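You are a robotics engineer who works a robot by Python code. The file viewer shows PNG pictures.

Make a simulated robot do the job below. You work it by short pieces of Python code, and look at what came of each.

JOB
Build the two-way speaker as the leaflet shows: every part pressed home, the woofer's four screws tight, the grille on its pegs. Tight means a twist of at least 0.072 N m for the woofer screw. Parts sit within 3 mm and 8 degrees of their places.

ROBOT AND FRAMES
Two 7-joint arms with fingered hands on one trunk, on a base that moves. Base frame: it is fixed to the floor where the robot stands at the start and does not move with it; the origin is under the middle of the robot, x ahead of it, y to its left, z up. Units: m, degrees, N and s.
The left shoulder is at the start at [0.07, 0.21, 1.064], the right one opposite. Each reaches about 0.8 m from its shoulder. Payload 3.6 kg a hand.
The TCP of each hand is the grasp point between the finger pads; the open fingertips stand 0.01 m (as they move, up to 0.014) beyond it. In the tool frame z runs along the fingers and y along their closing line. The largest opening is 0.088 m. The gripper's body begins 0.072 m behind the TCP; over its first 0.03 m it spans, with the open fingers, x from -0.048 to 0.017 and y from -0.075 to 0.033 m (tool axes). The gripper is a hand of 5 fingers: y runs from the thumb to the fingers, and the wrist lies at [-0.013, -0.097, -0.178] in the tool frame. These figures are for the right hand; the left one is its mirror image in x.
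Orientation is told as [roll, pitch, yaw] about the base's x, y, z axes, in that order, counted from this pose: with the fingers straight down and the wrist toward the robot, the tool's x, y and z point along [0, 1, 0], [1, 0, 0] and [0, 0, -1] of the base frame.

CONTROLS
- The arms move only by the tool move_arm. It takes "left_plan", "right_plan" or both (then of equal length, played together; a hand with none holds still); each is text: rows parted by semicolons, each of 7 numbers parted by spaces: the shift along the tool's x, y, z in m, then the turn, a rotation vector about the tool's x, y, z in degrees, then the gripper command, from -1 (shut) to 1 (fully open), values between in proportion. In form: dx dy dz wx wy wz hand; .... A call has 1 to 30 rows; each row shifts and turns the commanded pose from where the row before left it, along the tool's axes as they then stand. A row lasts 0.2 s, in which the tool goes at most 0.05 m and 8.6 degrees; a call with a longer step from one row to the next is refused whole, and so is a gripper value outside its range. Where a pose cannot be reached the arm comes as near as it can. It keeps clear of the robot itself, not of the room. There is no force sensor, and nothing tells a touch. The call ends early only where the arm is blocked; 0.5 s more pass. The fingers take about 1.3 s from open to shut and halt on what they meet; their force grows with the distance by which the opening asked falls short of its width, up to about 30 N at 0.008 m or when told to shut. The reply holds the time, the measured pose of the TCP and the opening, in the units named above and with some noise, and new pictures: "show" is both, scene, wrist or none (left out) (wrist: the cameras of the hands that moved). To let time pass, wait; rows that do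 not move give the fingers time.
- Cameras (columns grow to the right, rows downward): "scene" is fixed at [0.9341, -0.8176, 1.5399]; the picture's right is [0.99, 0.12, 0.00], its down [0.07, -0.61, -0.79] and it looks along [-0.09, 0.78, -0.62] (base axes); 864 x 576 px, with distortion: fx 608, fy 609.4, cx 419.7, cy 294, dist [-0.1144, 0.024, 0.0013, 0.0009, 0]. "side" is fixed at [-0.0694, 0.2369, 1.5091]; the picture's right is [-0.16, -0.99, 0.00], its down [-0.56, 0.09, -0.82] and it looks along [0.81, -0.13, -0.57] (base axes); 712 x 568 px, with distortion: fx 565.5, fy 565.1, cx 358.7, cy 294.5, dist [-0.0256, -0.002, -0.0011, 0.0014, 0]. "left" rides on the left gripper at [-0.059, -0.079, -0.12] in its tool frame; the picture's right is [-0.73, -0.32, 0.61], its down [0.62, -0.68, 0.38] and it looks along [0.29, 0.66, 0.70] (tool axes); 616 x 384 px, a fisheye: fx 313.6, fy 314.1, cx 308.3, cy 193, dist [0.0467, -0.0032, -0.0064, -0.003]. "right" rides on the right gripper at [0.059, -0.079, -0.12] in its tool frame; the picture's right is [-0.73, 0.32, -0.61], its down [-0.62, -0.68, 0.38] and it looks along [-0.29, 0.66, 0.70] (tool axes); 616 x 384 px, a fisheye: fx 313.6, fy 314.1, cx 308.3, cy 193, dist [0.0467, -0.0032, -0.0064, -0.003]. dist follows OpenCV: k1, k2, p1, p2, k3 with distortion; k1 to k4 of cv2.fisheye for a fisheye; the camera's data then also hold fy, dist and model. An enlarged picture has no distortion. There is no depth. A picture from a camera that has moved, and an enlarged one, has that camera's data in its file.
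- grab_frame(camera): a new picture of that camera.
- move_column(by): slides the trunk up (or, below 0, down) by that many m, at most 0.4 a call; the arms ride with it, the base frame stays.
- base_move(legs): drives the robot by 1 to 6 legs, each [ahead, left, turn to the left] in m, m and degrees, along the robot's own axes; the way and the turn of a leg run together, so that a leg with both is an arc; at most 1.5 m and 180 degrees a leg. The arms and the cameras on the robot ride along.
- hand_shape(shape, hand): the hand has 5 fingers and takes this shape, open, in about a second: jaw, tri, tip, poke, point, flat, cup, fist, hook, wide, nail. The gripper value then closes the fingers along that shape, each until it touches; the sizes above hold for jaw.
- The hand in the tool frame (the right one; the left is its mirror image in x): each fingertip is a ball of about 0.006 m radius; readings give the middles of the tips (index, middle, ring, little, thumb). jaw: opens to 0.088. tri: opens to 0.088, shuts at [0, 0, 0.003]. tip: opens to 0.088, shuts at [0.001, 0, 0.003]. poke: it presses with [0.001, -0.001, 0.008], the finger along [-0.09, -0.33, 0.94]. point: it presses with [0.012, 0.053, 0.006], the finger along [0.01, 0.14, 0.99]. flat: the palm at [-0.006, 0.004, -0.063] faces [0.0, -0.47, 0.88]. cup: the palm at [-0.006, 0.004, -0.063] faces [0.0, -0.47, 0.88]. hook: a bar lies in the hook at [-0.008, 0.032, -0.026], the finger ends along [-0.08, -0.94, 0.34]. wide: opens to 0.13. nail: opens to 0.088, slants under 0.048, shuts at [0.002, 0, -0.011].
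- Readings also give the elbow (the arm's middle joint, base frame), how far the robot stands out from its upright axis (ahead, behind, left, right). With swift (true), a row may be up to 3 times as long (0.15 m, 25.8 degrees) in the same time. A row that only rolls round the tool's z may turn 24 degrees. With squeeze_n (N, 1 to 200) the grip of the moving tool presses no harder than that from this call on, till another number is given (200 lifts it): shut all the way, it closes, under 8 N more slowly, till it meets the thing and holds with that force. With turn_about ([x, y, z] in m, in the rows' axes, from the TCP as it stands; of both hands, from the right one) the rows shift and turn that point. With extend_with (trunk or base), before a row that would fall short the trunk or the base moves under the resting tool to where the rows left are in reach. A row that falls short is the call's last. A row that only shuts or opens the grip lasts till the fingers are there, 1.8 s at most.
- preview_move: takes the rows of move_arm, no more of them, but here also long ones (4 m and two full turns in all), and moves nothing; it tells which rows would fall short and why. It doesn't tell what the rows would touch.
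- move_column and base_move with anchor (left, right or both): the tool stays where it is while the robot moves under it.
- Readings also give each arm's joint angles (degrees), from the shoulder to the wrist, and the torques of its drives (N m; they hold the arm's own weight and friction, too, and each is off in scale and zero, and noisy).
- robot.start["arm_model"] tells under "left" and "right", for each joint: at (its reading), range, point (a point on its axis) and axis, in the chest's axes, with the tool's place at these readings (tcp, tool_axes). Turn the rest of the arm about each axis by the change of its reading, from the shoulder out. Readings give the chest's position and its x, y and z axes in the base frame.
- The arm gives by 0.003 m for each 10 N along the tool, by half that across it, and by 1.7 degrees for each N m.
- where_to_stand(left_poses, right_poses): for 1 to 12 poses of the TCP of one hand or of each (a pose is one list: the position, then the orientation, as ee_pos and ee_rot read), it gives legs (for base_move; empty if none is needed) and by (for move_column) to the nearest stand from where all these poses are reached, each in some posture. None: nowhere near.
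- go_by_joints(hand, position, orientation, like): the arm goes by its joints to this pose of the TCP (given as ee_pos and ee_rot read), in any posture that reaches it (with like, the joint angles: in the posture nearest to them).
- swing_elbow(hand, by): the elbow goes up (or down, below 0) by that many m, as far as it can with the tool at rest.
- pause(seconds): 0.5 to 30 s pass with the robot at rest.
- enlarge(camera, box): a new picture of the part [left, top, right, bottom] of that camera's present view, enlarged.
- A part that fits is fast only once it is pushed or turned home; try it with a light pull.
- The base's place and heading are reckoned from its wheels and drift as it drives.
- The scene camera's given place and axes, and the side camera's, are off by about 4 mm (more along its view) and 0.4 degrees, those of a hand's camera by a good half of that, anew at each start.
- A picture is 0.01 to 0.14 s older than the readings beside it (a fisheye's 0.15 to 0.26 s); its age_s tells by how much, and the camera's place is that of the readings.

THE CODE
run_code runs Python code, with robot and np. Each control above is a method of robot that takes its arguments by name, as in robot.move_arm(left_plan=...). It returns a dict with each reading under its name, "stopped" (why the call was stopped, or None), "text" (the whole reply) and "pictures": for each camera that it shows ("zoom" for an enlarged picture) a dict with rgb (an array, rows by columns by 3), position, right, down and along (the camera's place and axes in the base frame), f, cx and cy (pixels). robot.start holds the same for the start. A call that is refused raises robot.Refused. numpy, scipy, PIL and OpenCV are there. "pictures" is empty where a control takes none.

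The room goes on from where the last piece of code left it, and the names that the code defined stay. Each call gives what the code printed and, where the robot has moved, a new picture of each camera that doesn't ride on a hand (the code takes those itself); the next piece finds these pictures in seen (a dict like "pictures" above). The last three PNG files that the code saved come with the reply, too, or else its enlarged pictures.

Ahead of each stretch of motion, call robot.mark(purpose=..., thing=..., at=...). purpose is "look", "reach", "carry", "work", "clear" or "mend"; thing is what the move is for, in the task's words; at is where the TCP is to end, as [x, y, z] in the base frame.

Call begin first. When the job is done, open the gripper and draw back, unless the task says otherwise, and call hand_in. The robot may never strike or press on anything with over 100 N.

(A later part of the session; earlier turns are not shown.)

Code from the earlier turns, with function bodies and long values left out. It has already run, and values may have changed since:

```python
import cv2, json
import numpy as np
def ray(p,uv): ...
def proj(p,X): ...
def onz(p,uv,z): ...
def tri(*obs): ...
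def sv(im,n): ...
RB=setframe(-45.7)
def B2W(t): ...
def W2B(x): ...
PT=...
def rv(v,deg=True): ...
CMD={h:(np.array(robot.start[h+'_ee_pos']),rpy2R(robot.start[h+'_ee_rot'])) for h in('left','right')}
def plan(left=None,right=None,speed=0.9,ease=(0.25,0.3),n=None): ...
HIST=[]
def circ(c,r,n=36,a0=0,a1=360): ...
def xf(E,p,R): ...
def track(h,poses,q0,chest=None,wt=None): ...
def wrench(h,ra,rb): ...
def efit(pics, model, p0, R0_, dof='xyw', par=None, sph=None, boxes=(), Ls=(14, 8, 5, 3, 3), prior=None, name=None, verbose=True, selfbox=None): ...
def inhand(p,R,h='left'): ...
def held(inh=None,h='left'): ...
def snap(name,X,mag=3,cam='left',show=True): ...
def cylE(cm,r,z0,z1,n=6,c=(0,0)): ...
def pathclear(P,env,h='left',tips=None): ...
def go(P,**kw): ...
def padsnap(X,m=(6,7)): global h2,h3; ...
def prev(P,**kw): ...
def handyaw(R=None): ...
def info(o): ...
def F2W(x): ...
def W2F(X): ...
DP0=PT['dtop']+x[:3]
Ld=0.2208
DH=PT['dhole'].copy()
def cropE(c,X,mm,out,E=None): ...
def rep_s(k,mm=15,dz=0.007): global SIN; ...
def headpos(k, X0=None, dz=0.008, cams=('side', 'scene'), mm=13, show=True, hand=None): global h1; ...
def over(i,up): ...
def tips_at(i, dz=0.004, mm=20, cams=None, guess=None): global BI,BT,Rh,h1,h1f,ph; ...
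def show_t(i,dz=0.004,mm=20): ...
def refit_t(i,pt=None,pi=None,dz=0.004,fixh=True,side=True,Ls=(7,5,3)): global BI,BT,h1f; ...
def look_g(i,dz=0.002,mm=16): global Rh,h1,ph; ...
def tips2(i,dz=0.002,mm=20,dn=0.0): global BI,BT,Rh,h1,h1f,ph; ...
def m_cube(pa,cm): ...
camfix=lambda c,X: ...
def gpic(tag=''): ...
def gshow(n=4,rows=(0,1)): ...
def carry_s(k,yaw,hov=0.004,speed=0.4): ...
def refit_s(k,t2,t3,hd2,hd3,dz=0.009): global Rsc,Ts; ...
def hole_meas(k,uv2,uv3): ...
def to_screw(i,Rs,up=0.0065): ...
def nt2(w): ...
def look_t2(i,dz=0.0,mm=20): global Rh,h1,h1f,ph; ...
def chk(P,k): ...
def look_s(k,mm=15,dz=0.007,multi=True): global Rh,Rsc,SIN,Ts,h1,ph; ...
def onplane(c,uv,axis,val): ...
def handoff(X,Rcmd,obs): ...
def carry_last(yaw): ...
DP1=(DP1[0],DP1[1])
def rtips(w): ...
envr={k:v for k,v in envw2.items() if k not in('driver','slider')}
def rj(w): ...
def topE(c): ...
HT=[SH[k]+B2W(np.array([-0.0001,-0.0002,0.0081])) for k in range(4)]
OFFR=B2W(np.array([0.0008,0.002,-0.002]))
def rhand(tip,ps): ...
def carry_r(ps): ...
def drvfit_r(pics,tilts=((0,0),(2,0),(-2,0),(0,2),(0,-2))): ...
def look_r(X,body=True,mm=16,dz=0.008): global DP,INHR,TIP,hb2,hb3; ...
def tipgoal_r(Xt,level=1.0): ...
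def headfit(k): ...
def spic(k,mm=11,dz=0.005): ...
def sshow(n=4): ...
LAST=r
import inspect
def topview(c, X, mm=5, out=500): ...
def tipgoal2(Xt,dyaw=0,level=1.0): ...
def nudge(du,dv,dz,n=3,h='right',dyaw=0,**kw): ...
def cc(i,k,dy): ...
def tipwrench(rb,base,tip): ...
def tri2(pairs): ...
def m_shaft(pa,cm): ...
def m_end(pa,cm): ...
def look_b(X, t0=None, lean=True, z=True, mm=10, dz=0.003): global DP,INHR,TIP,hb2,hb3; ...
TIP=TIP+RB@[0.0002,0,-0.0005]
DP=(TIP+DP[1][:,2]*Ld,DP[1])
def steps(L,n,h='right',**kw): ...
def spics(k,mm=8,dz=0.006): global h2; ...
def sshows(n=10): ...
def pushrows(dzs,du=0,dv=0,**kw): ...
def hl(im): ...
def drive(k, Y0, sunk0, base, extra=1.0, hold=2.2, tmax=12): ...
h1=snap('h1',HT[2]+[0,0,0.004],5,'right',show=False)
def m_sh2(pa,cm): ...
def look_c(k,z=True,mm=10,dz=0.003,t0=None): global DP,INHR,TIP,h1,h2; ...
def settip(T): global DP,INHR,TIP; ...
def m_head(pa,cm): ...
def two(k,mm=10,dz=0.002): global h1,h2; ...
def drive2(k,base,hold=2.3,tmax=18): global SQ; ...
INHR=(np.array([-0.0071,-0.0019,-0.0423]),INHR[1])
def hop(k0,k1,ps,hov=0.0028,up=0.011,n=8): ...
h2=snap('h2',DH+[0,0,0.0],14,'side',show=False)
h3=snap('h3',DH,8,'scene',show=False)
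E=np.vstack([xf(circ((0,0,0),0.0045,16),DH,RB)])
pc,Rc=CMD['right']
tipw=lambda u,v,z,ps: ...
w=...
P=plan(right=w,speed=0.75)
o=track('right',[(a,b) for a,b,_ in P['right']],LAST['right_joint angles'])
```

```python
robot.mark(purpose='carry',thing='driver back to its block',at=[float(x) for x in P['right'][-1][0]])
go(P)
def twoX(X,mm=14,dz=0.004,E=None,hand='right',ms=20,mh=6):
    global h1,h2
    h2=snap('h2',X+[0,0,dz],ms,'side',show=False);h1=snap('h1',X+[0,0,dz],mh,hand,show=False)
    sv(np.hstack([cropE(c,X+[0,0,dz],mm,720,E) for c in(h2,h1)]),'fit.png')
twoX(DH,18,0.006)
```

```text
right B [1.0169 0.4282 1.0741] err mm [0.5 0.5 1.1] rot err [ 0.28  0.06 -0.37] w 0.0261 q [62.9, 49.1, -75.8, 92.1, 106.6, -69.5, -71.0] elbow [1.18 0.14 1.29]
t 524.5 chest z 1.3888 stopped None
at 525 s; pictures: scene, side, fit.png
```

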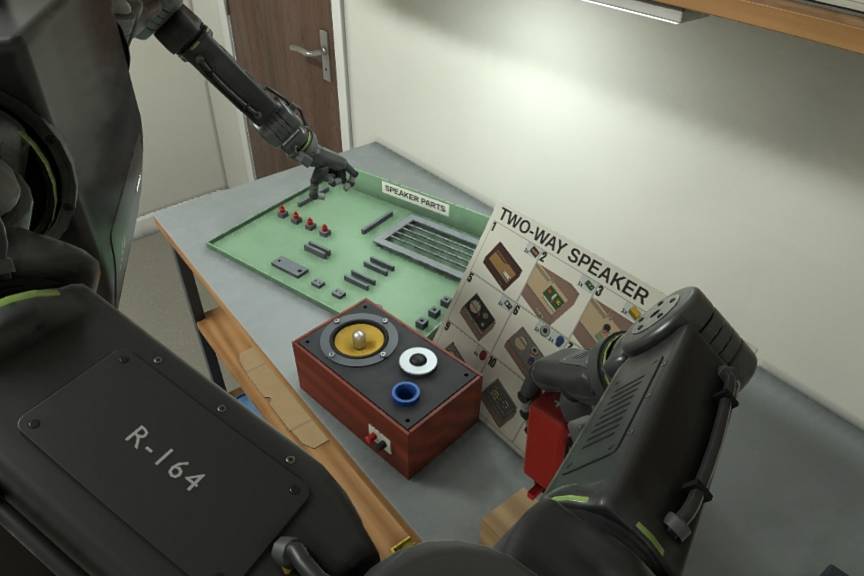

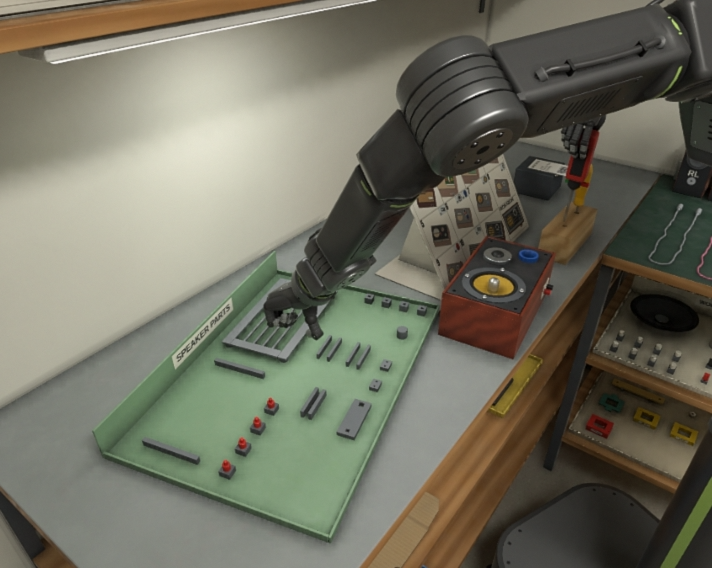

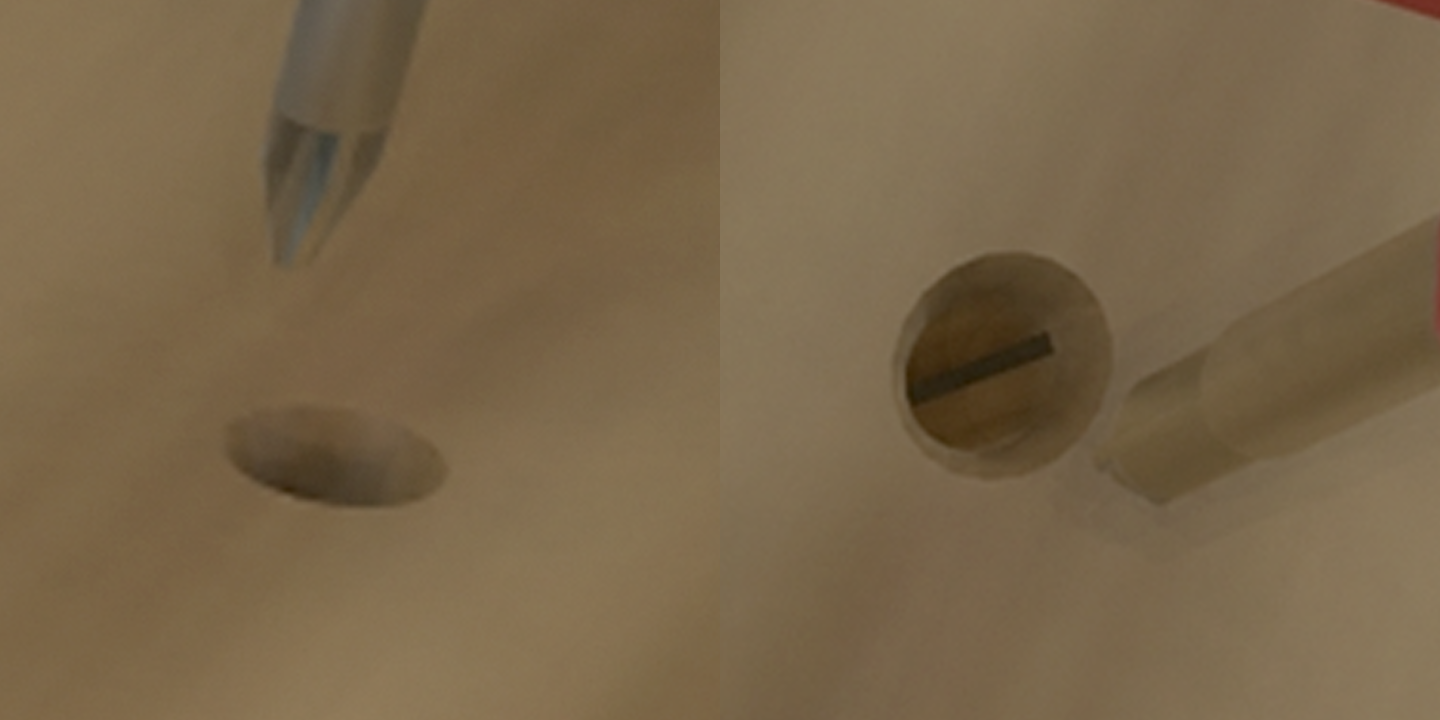

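```python
def reaim(c,X,uv):
    # shift the camera sideways so that X falls on the picked pixel
    o,d=ray(c,uv);t=(X-o)@d;c['position']=c['position']+(X-(o+d*t))
def pxw(c,x,y,W=720):
    Mx=c['_M'];return ((x%W-Mx[0,2])/Mx[0,0],(y-Mx[1,2])/Mx[1,1])
reaim(h2,DH,pxw(h2,336,455));reaim(h1,DH,pxw(h1,1003,365))
Xp,e=tri((h2,pxw(h2,292,260)),(h1,pxw(h1,1117,458)));print(np.round(W2B(Xp-DH)*1000,2),e)
print(np.round(np.array(LAST['right_fingertips'])*1000,1))
INH0=INHR;settip(Xp)
ph,Rh=DP
a=snap('ha',ph-[0,0,0.10],4.5,'side',show=False);b=snap('hb',ph-[0,0,0.06],3,'scene',show=False);c=robot.grab_frame(camera='right')['pictures']['right']
E=np.array([TIP+Rh[:,2]*z for z in np.arange(0,0.225,0.005)])
sv(np.hstack([cropE(a,ph-[0,0,0.10],130,720,E),cropE(b,ph-[0,0,0.06],100,720,E)]),'a.png');sv(c['rgb'],'b.png')
```

```text
[3.62 5.22 7.81] [0. 0.]
[[  8.2  19.9   3.1]
 [ -8.   25.1   5. ]
 [-23.8  16.5   0.9]
 [-35.7  16.9 -10.1]
 [ -5.6 -26.5   2.2]]
lean [-1.27 -2.17] top in tool [ -5.   -1.3 -44.1] yaw -0.3533302405419363
at 525 s; pictures: a.png, b.png
```

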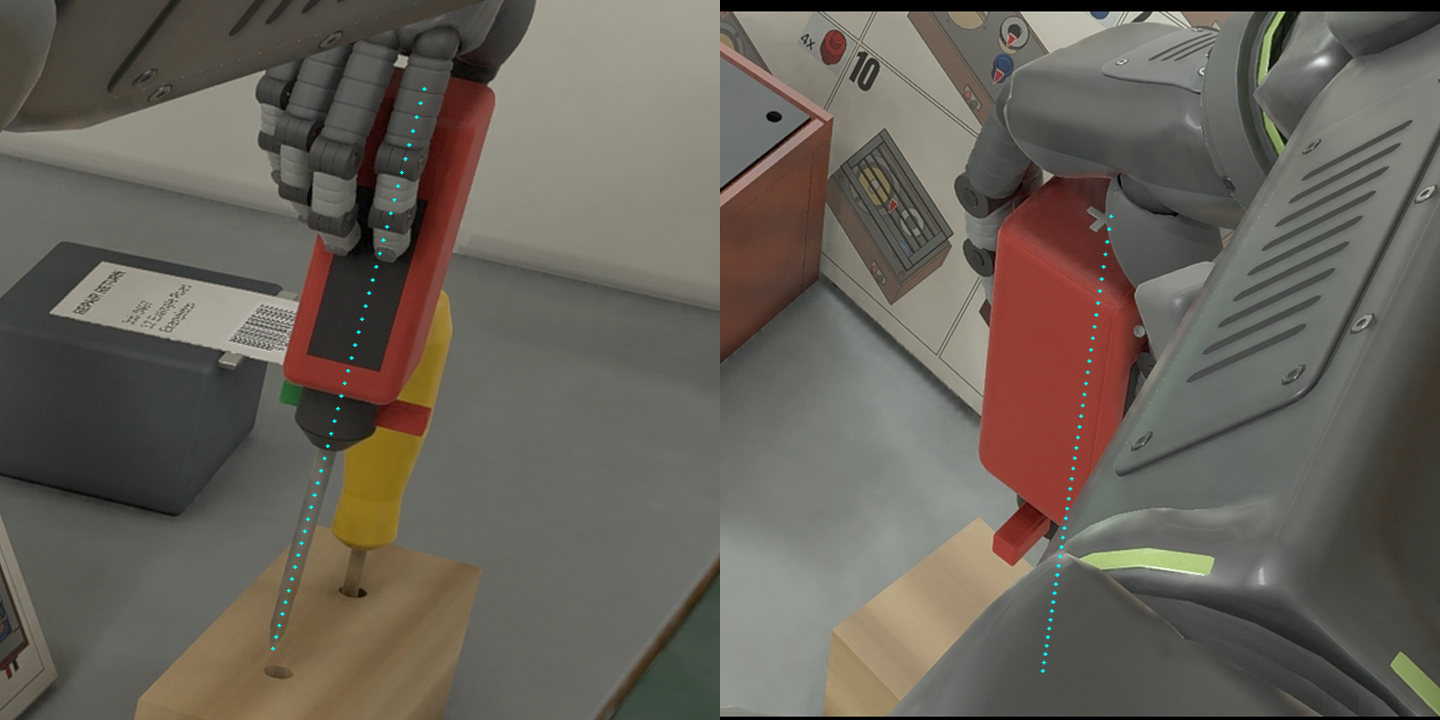

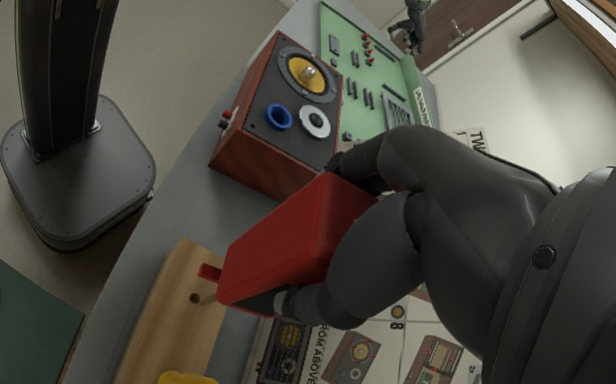

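```python
top=tri2([(b,pxw(b,1098,218)),(a,proj(a,ph))])
print('top by cross',np.round(W2B(top-ph)*1000,1))
padsnap(ph-[0,0,0.11],(4,3.3));hb2,hb3=h2,h3
try:
    p_,R_=drvfit_r([hb2,hb3]);print(np.round(W2B(p_-ph)*1000,1),np.round(np.degrees(W2B(R_[:,2])[:2]),2),handyaw(R_),np.round(W2B(p_-R_[:,2]*Ld-DH)*1000,1))
except Exception as e: print(e)
X=onz(b,pxw(b,1098,218),ph[2]);print('cross on z',np.round(W2B(X-ph)*1000,1),'lean',np.degrees(W2B(X-TIP)[:2]/Ld))
```

```text
top by cross [-1.8 -1.6 -0.3]
sc [1.0, 1.0, 1.0, 1.0, 0.47] [ 6.5  0.5 -3.1] [-0.94 -2.51] 5.902177028849195 [8.9 7.  4.7]
cross on z [-1.1 -3.7  0. ] lean [-1.555  -3.1431]
at 525 s; pictures: body.png
```

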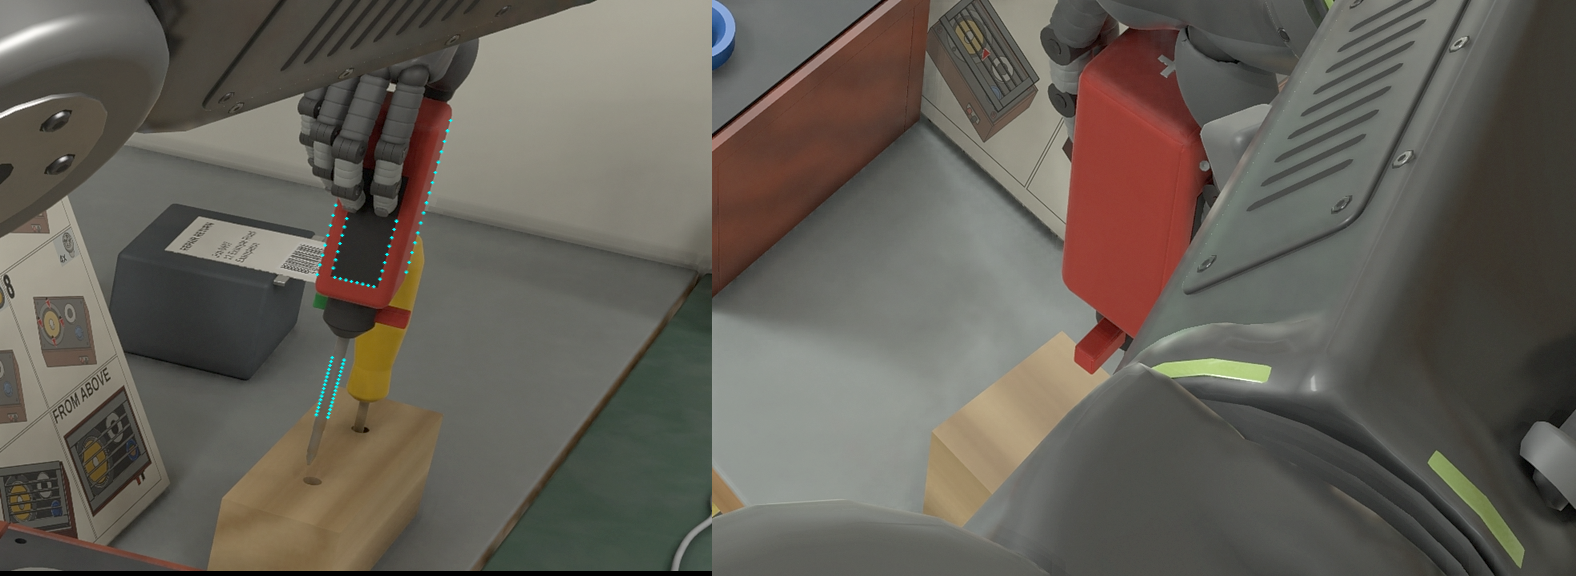

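```python
zz=RB@np.array([np.radians(-1.5),np.radians(-2.7),1.0]);zz/=np.linalg.norm(zz);Rh=rv(np.cross(DP[1][:,2],zz),False)@DP[1]
TIP=Xp;DP=(TIP+Rh[:,2]*Ld,Rh);INHR=inhand(*DP,'right')
g=tipgoal2(DH+[0,0,0.0005],-3);print(np.round(W2B(g[0]-CMD['right'][0])*1000,1))
gm=tipgoal2(DH+[0,0,0.004],-3)
go(plan(right=[gm,g],n=4))
twoX(DH,18,0.006)
```

```text
[ 0.7  3.2 -6.8]
right B [1.0182 0.4313 1.0675] err mm [1.1 0.4 1.3] rot err [-0.01 -0.01  0.12] w 0.0258 q [62.4, 47.5, -75.7, 88.5, 108.0, -70.4, -69.9] elbow [1.17 0.15 1.29]
t 525.8 chest z 1.3888 stopped None
at 526 s; pictures: scene, side, fit.png
```

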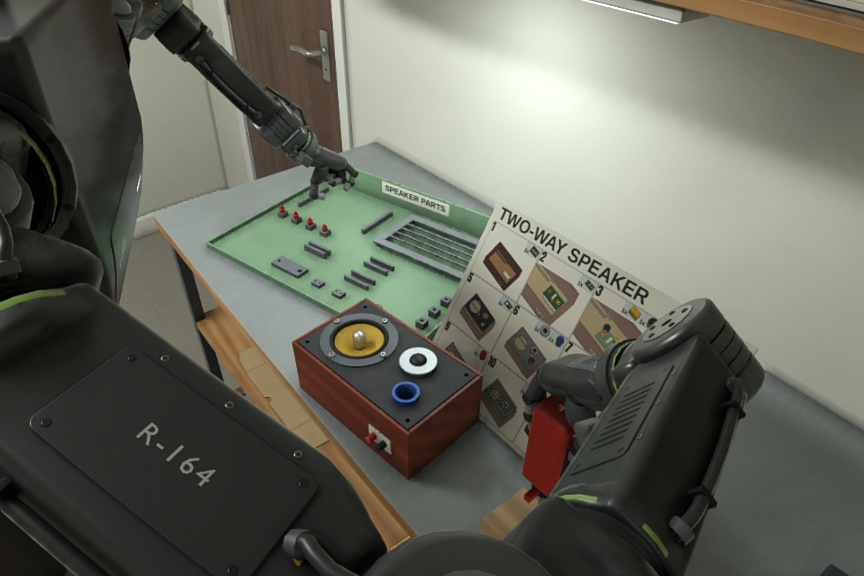

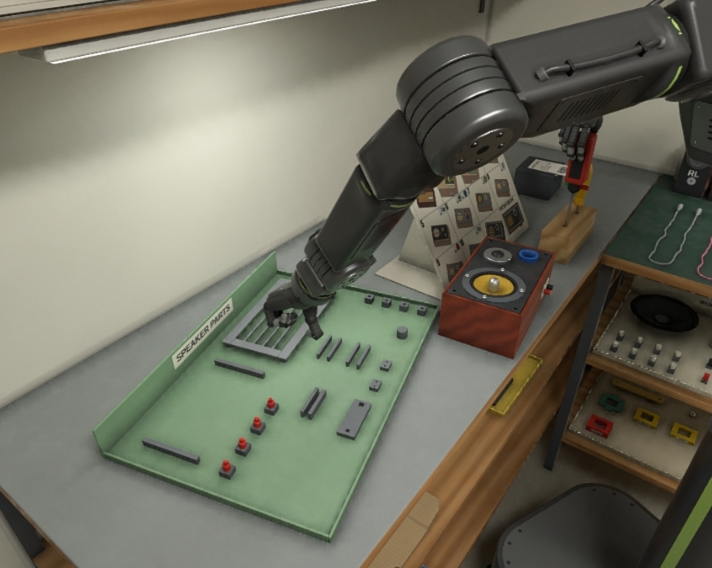

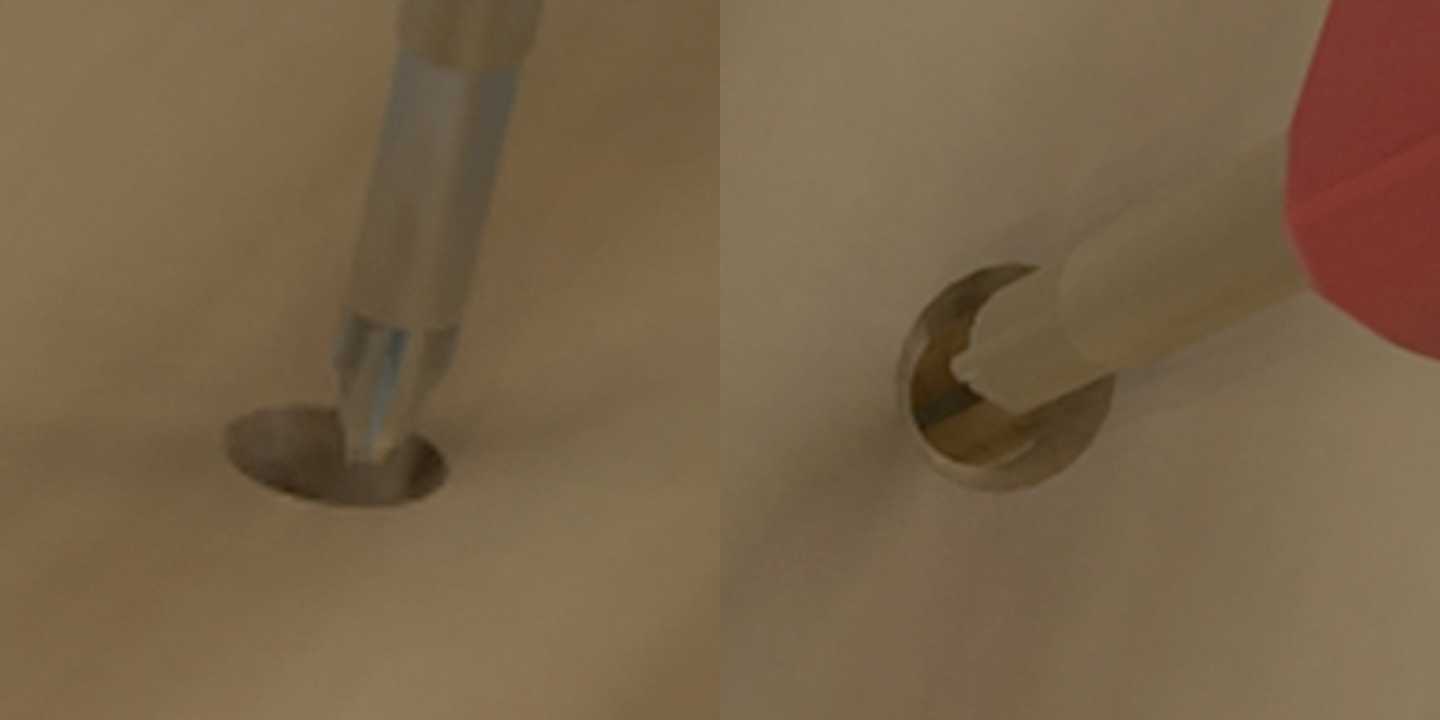

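```python
reaim(h2,DH,pxw(h2,336,455));reaim(h1,DH,pxw(h1,1006,377))
Xp,e=tri((h2,pxw(h2,367,455)),(h1,pxw(h1,972,367)));d=W2B(Xp-DH)*1000;print(np.round(d,2),e)
r0=LAST
zb=-(d[2]+64.0)
steps([(-d[0],-d[1],-2.5),(-d[0],-d[1],-12),(-d[0],-d[1],-28)],5)
print(wrench('right',r0,LAST)[0])
twoX(DH,30,0.012,ms=12,mh=4)
```

```text
[ 0.12 -1.66  0.37] [0.0002 0.0002]
right B [1.0174 0.4328 1.0397] err mm [0.4 0.3 1.5] rot err [0.06 0.04 0.09] w 0.0264 q [59.8, 45.7, -76.1, 85.2, 106.9, -68.7, -72.8] elbow [1.17 0.15 1.28]
t 527.4 chest z 1.3889 stopped None
[0.8081 4.9697 0.4565]
at 527 s; pictures: scene, side, fit.png
```

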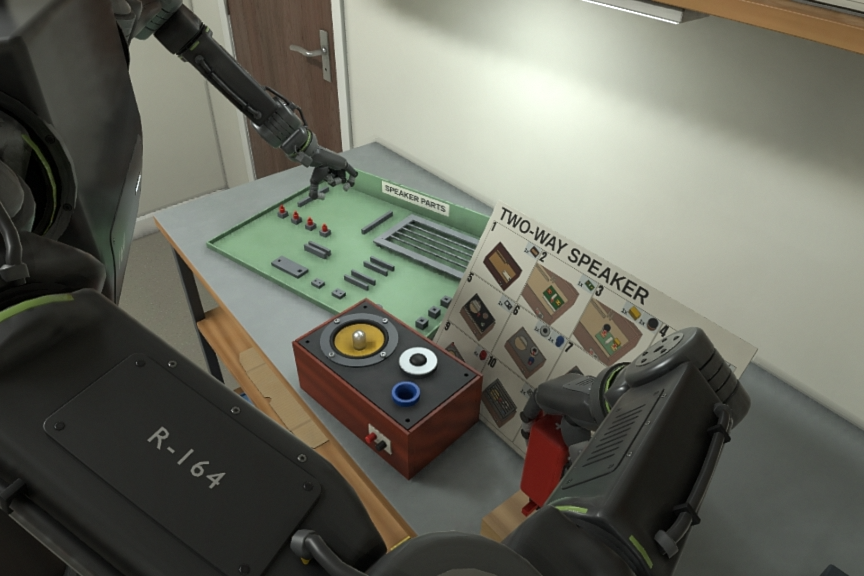

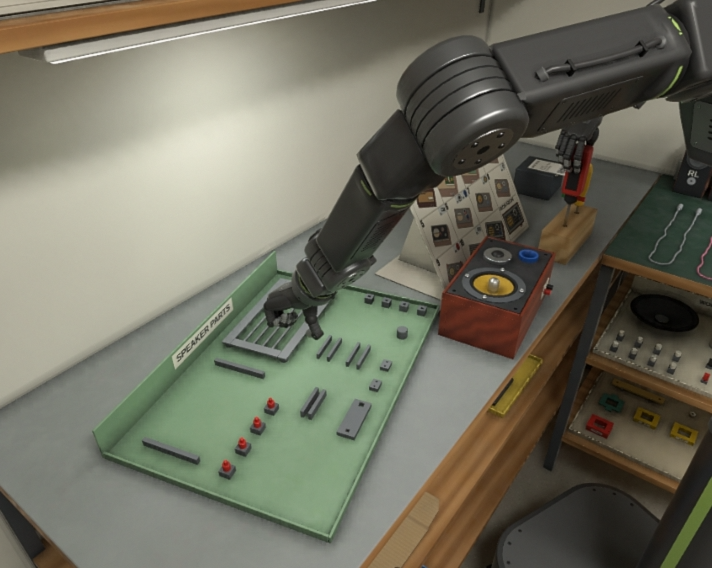

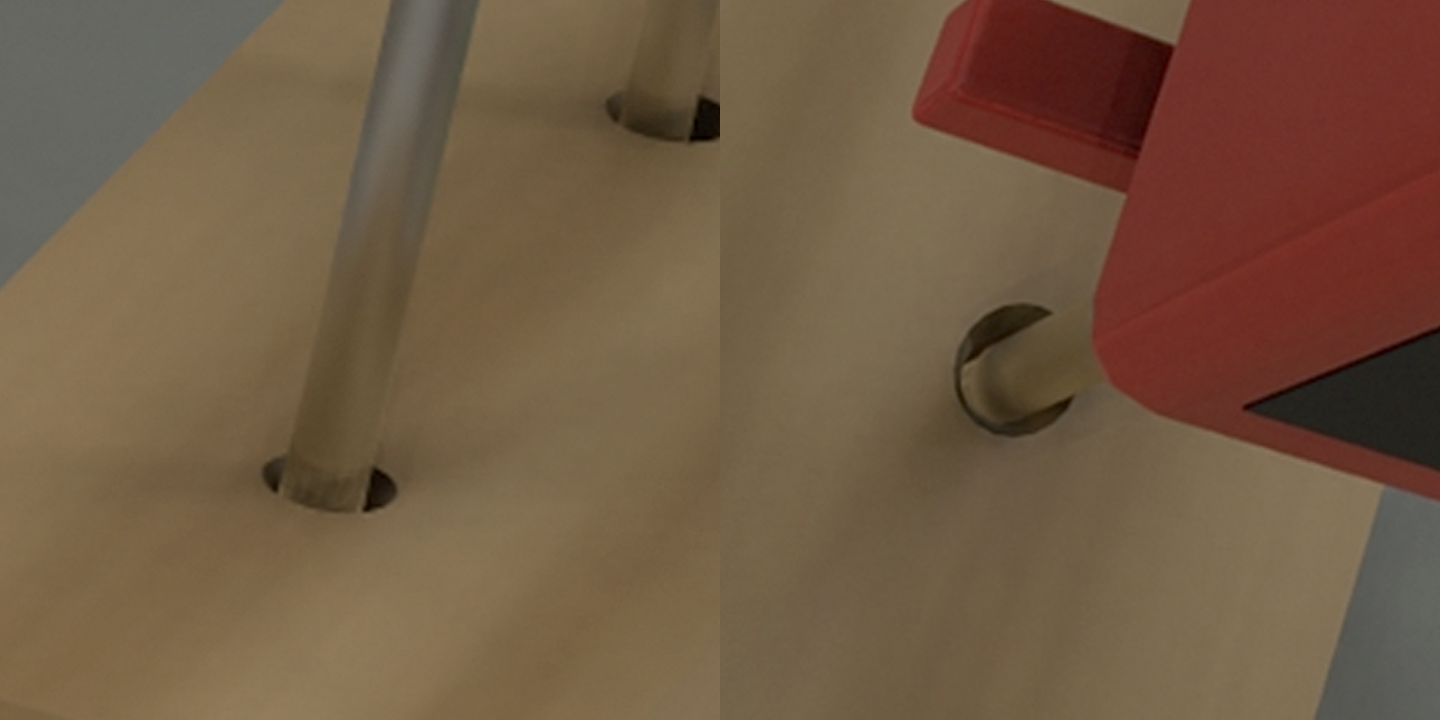

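```python
r0=LAST
steps([(0,0,-30),(0,0,-36.0)],6)
print(wrench('right',r0,LAST)[0],'top z',held(INHR,'right')[0][2])
twoX(DH,40,0.02,ms=9,mh=3)
```

```text
right B [1.018  0.4332 1.0034] err mm [1.  0.7 1.1] rot err [0.01 0.08 0.1 ] w 0.0264 q [56.4, 43.4, -76.3, 80.6, 105.9, -66.8, -76.7] elbow [1.16 0.16 1.26]
t 529.2 chest z 1.3894 stopped None
[-0.0109 -0.7712 -1.9999] top z 1.0470852919773868
at 529 s; pictures: scene, side, fit.png
```

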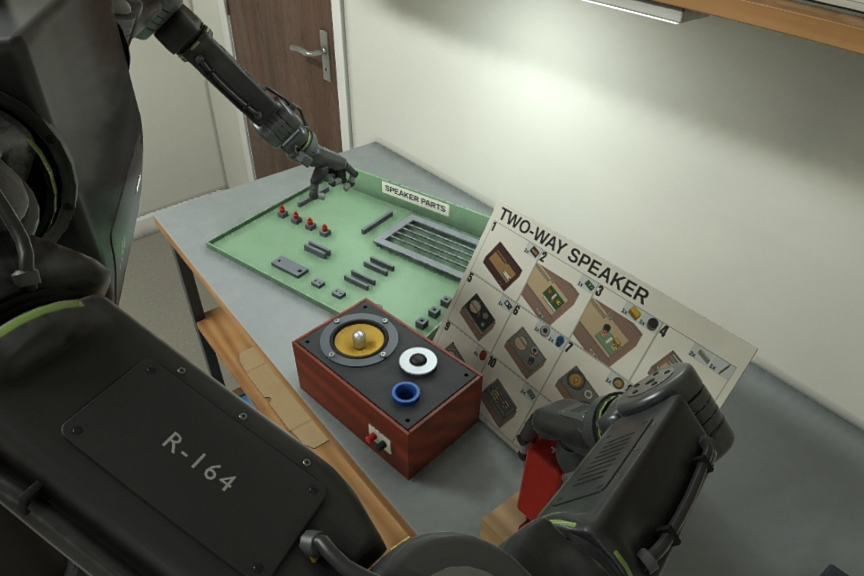

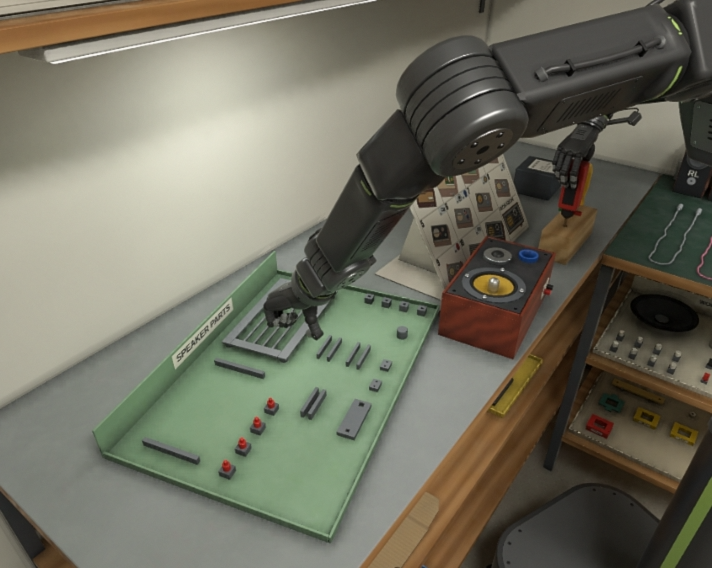

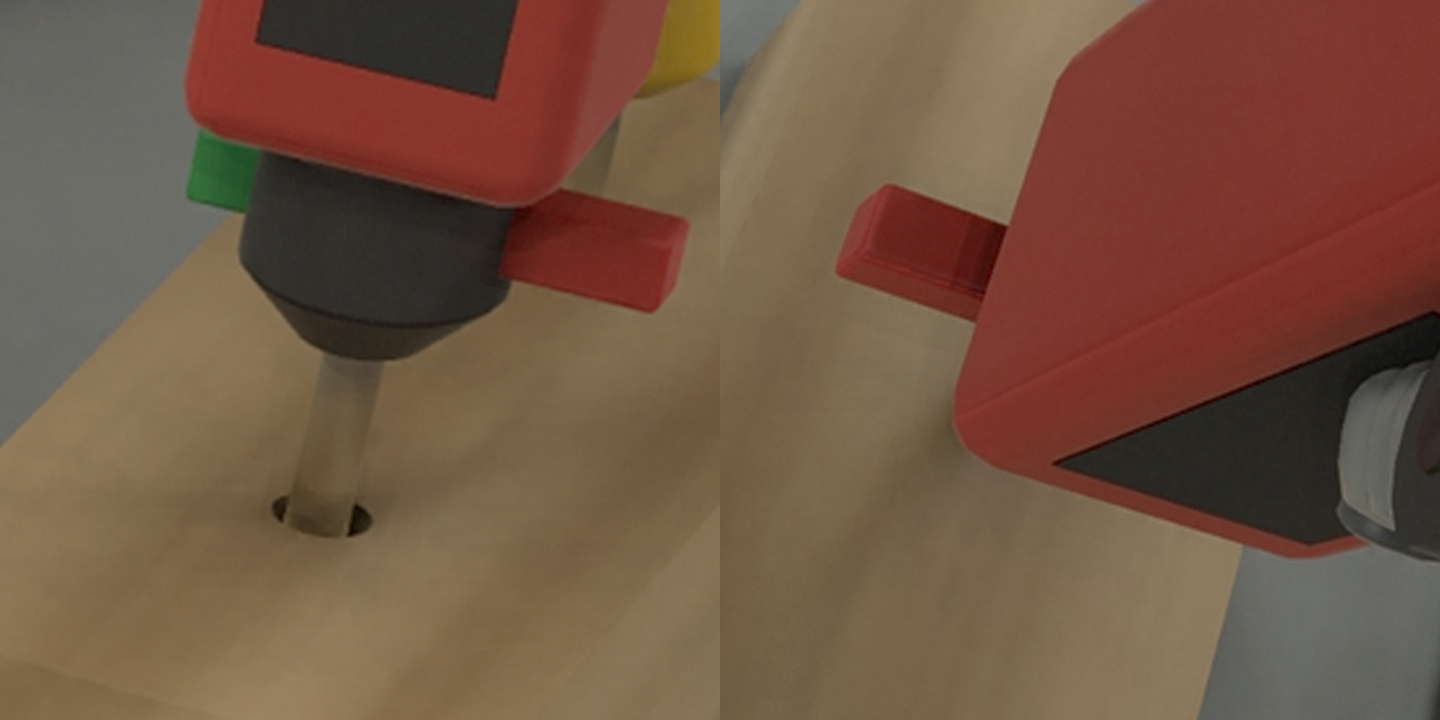

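```python
ims=[]
for k in('p1','p4'):
    padsnap(PT[k]-[0,0,0.008],(20,24));ims.append(np.vstack([cropE(c,PT[k]-[0,0,0.012],22,480,None) for c in(h2,h3)]))
for k in('p2','p3'):
    padsnap(PT[k]-[0,0,0.008],(20,24));ims.append(np.vstack([cropE(c,PT[k]-[0,0,0.012],22,480,None) for c in(h2,h3)]))
sv(np.hstack(ims),'a.png')
G0=B2W([0.427,0.790,0.84])
padsnap(G0,(4.5,5));sv(np.hstack([cropE(c,G0,160,960,None)[160:800] for c in(h2,h3)]),'b.png')
r=robot.enlarge(camera='side',box=[405,180,535,285]);a=r['pictures']['zoom']['rgb']
r=robot.enlarge(camera='scene',box=[430,320,540,430]);b=r['pictures']['zoom']['rgb']
H=700;sv(np.hstack([cv2.resize(x,(int(x.shape[1]*H/x.shape[0]),H),interpolation=cv2.INTER_CUBIC) for x in(a,b)]),'c.png')
```

```text
at 529 s; pictures: a.png, b.png, c.png
```

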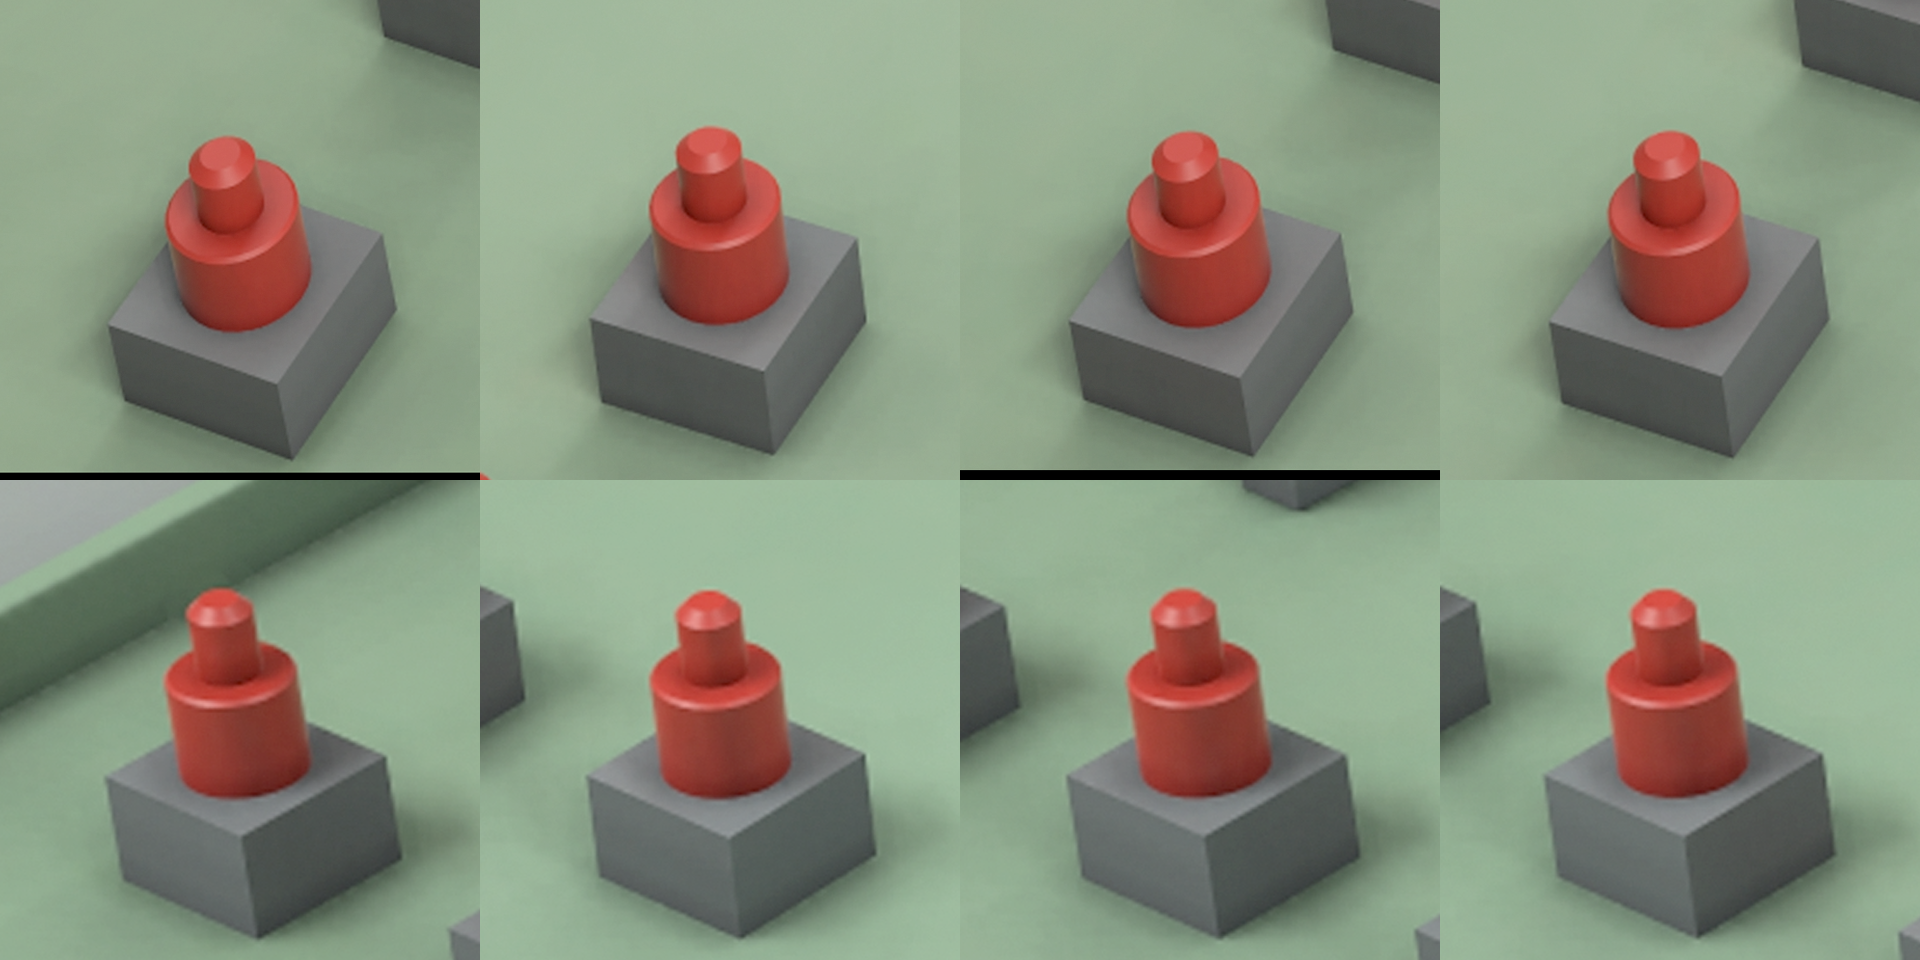

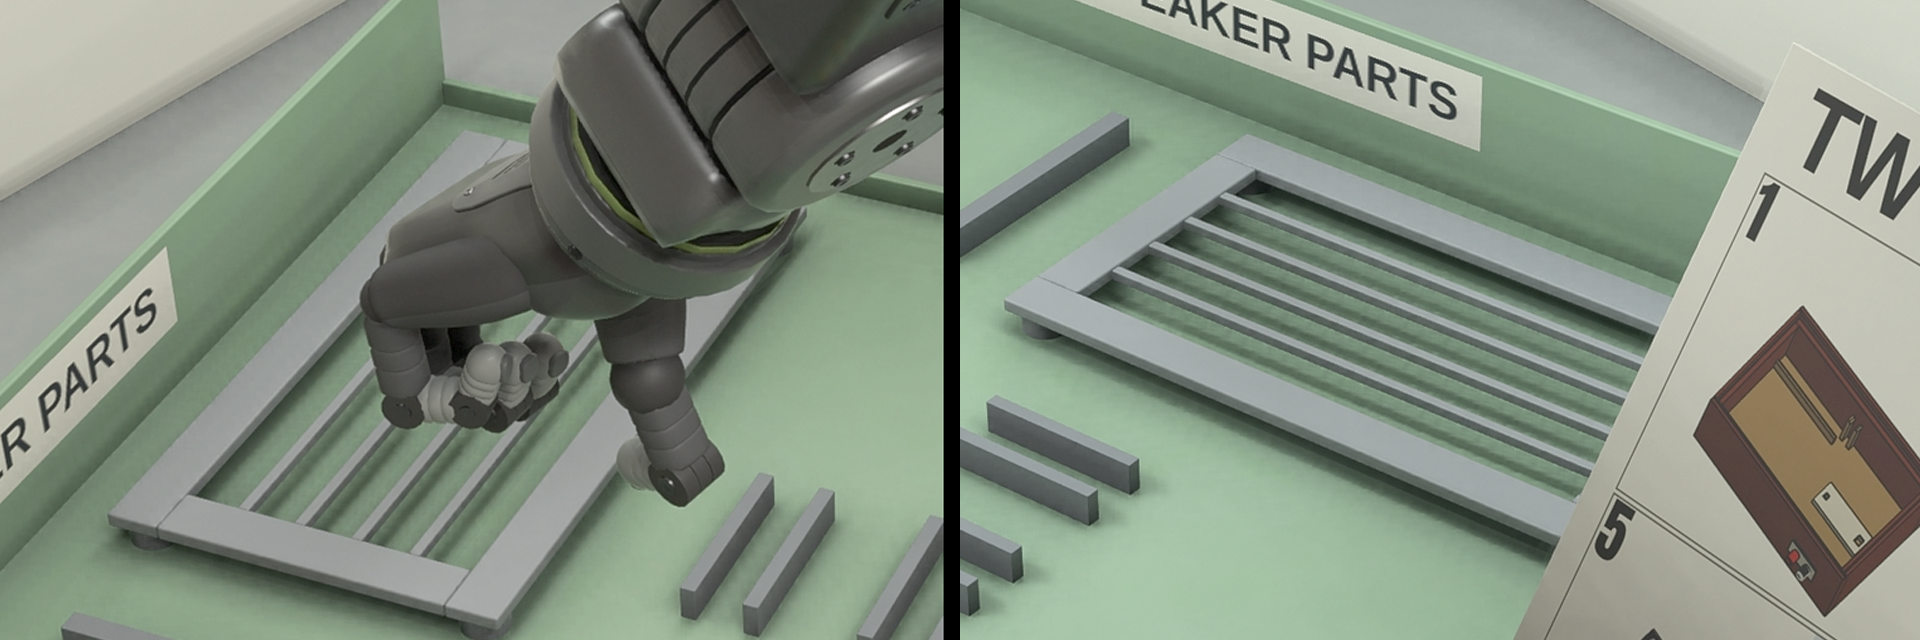

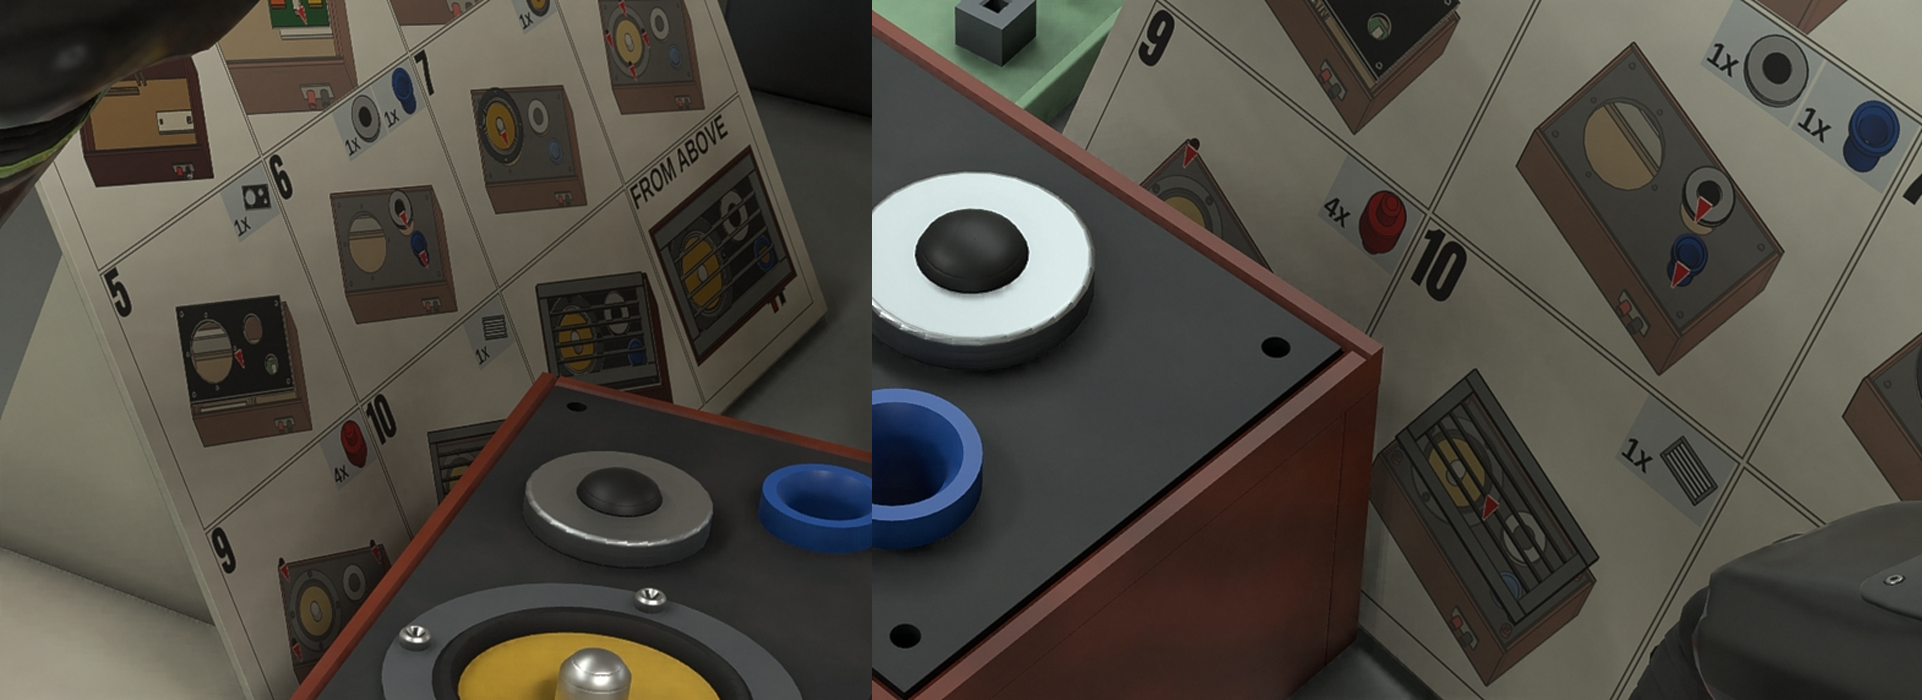

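```python
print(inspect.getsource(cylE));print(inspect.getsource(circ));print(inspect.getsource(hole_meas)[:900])
def m_peg(pa,cm):
    rc,hc,rp,hp=pa if len(pa) else PGP
    a=np.degrees(np.arctan2(cm[1],cm[0]))
    return np.vstack([cylE(cm,rc,0.001,hc-0.001,6),circ((0,0,0),rc,12,a-65,a+65),circ((0,0,hc),rc-0.0002,4,a+95,a+125),circ((0,0,hc),rc-0.0002,4,a-125,a-95),cylE(cm,rp,hc+0.0052,hp-0.0018,2),circ((0,0,hp),rp-0.0012,5,a+140,a+220)])
PGP=[0.006,0.010,0.003,0.018]
PG={};ims=[]
for k in('p1','p2','p3','p4'):
    padsnap(PT[k]-[0,0,0.008],(20,24))
    f_=efit([h2,h3],m_peg,PT[k]-[0,0,0.018],RB,'xyz',par=PGP,Ls=(10,6,4,3));PG[k]=f_[0]
    ims.append(np.vstack([cropE(c,PT[k]-[0,0,0.010],16,480,xf(m_peg(f_[2],(c['position']-f_[0])@RB),f_[0],RB)) for c in(h2,h3)]))
sv(np.hstack(ims),'a.png')
ims=[];PH={}
mh=lambda pa,cm:circ((0,0,0),pa[0],24)
for k,(x,y) in dict(BL=(-0.108,0.058),FL=(-0.108,-0.058),BR=(0.108,0.058),FR=(0.108,-0.058)).items():
    X=F2W([x,y,0]);padsnap(X,(28,34))
    f_=efit([h2,h3],mh,X,RB,'xyz',par=[0.0032],Ls=(8,5,3,3));PH[k]=f_[0];print(k,np.round(W2F(f_[0])*1000,2))
    ims.append(np.vstack([cropE(c,X,10,480,xf(mh(f_[2],0),f_[0],RB)) for c in(h2,h3)]))
sv(np.hstack(ims),'b.png')
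```

```text
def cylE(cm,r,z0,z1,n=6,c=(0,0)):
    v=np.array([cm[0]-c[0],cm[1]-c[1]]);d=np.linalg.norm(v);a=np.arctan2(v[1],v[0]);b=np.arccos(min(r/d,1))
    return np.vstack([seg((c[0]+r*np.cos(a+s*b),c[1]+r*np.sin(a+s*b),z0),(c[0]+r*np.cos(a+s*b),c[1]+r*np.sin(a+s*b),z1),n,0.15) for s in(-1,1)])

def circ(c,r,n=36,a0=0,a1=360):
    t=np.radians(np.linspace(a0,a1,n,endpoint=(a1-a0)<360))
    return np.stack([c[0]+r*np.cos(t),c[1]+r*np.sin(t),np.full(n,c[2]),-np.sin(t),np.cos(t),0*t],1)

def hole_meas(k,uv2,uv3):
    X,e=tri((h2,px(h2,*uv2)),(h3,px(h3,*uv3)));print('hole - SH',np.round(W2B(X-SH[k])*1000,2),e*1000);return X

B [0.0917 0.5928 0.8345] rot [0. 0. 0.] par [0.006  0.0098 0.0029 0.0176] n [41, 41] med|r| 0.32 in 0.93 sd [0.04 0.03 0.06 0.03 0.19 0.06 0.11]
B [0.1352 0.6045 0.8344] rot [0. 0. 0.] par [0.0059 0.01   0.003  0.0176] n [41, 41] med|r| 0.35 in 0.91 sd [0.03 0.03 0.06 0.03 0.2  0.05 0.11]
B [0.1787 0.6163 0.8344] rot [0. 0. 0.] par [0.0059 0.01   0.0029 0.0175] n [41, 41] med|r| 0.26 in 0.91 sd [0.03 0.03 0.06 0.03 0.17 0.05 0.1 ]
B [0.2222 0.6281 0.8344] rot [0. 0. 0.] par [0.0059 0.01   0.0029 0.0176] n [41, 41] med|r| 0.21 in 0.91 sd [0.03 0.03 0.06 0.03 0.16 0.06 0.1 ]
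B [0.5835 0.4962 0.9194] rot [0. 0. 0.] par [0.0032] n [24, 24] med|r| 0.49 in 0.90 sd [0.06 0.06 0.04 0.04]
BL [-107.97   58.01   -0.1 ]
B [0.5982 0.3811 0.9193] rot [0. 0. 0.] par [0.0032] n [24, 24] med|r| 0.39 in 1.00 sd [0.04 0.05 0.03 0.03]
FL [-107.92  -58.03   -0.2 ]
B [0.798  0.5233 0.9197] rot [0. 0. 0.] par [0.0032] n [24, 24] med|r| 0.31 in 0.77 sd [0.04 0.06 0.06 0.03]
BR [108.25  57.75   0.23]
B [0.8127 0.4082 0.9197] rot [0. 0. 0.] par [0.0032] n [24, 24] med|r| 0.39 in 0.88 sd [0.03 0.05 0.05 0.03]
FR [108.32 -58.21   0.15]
at 529 s; pictures: a.png, b.png
```

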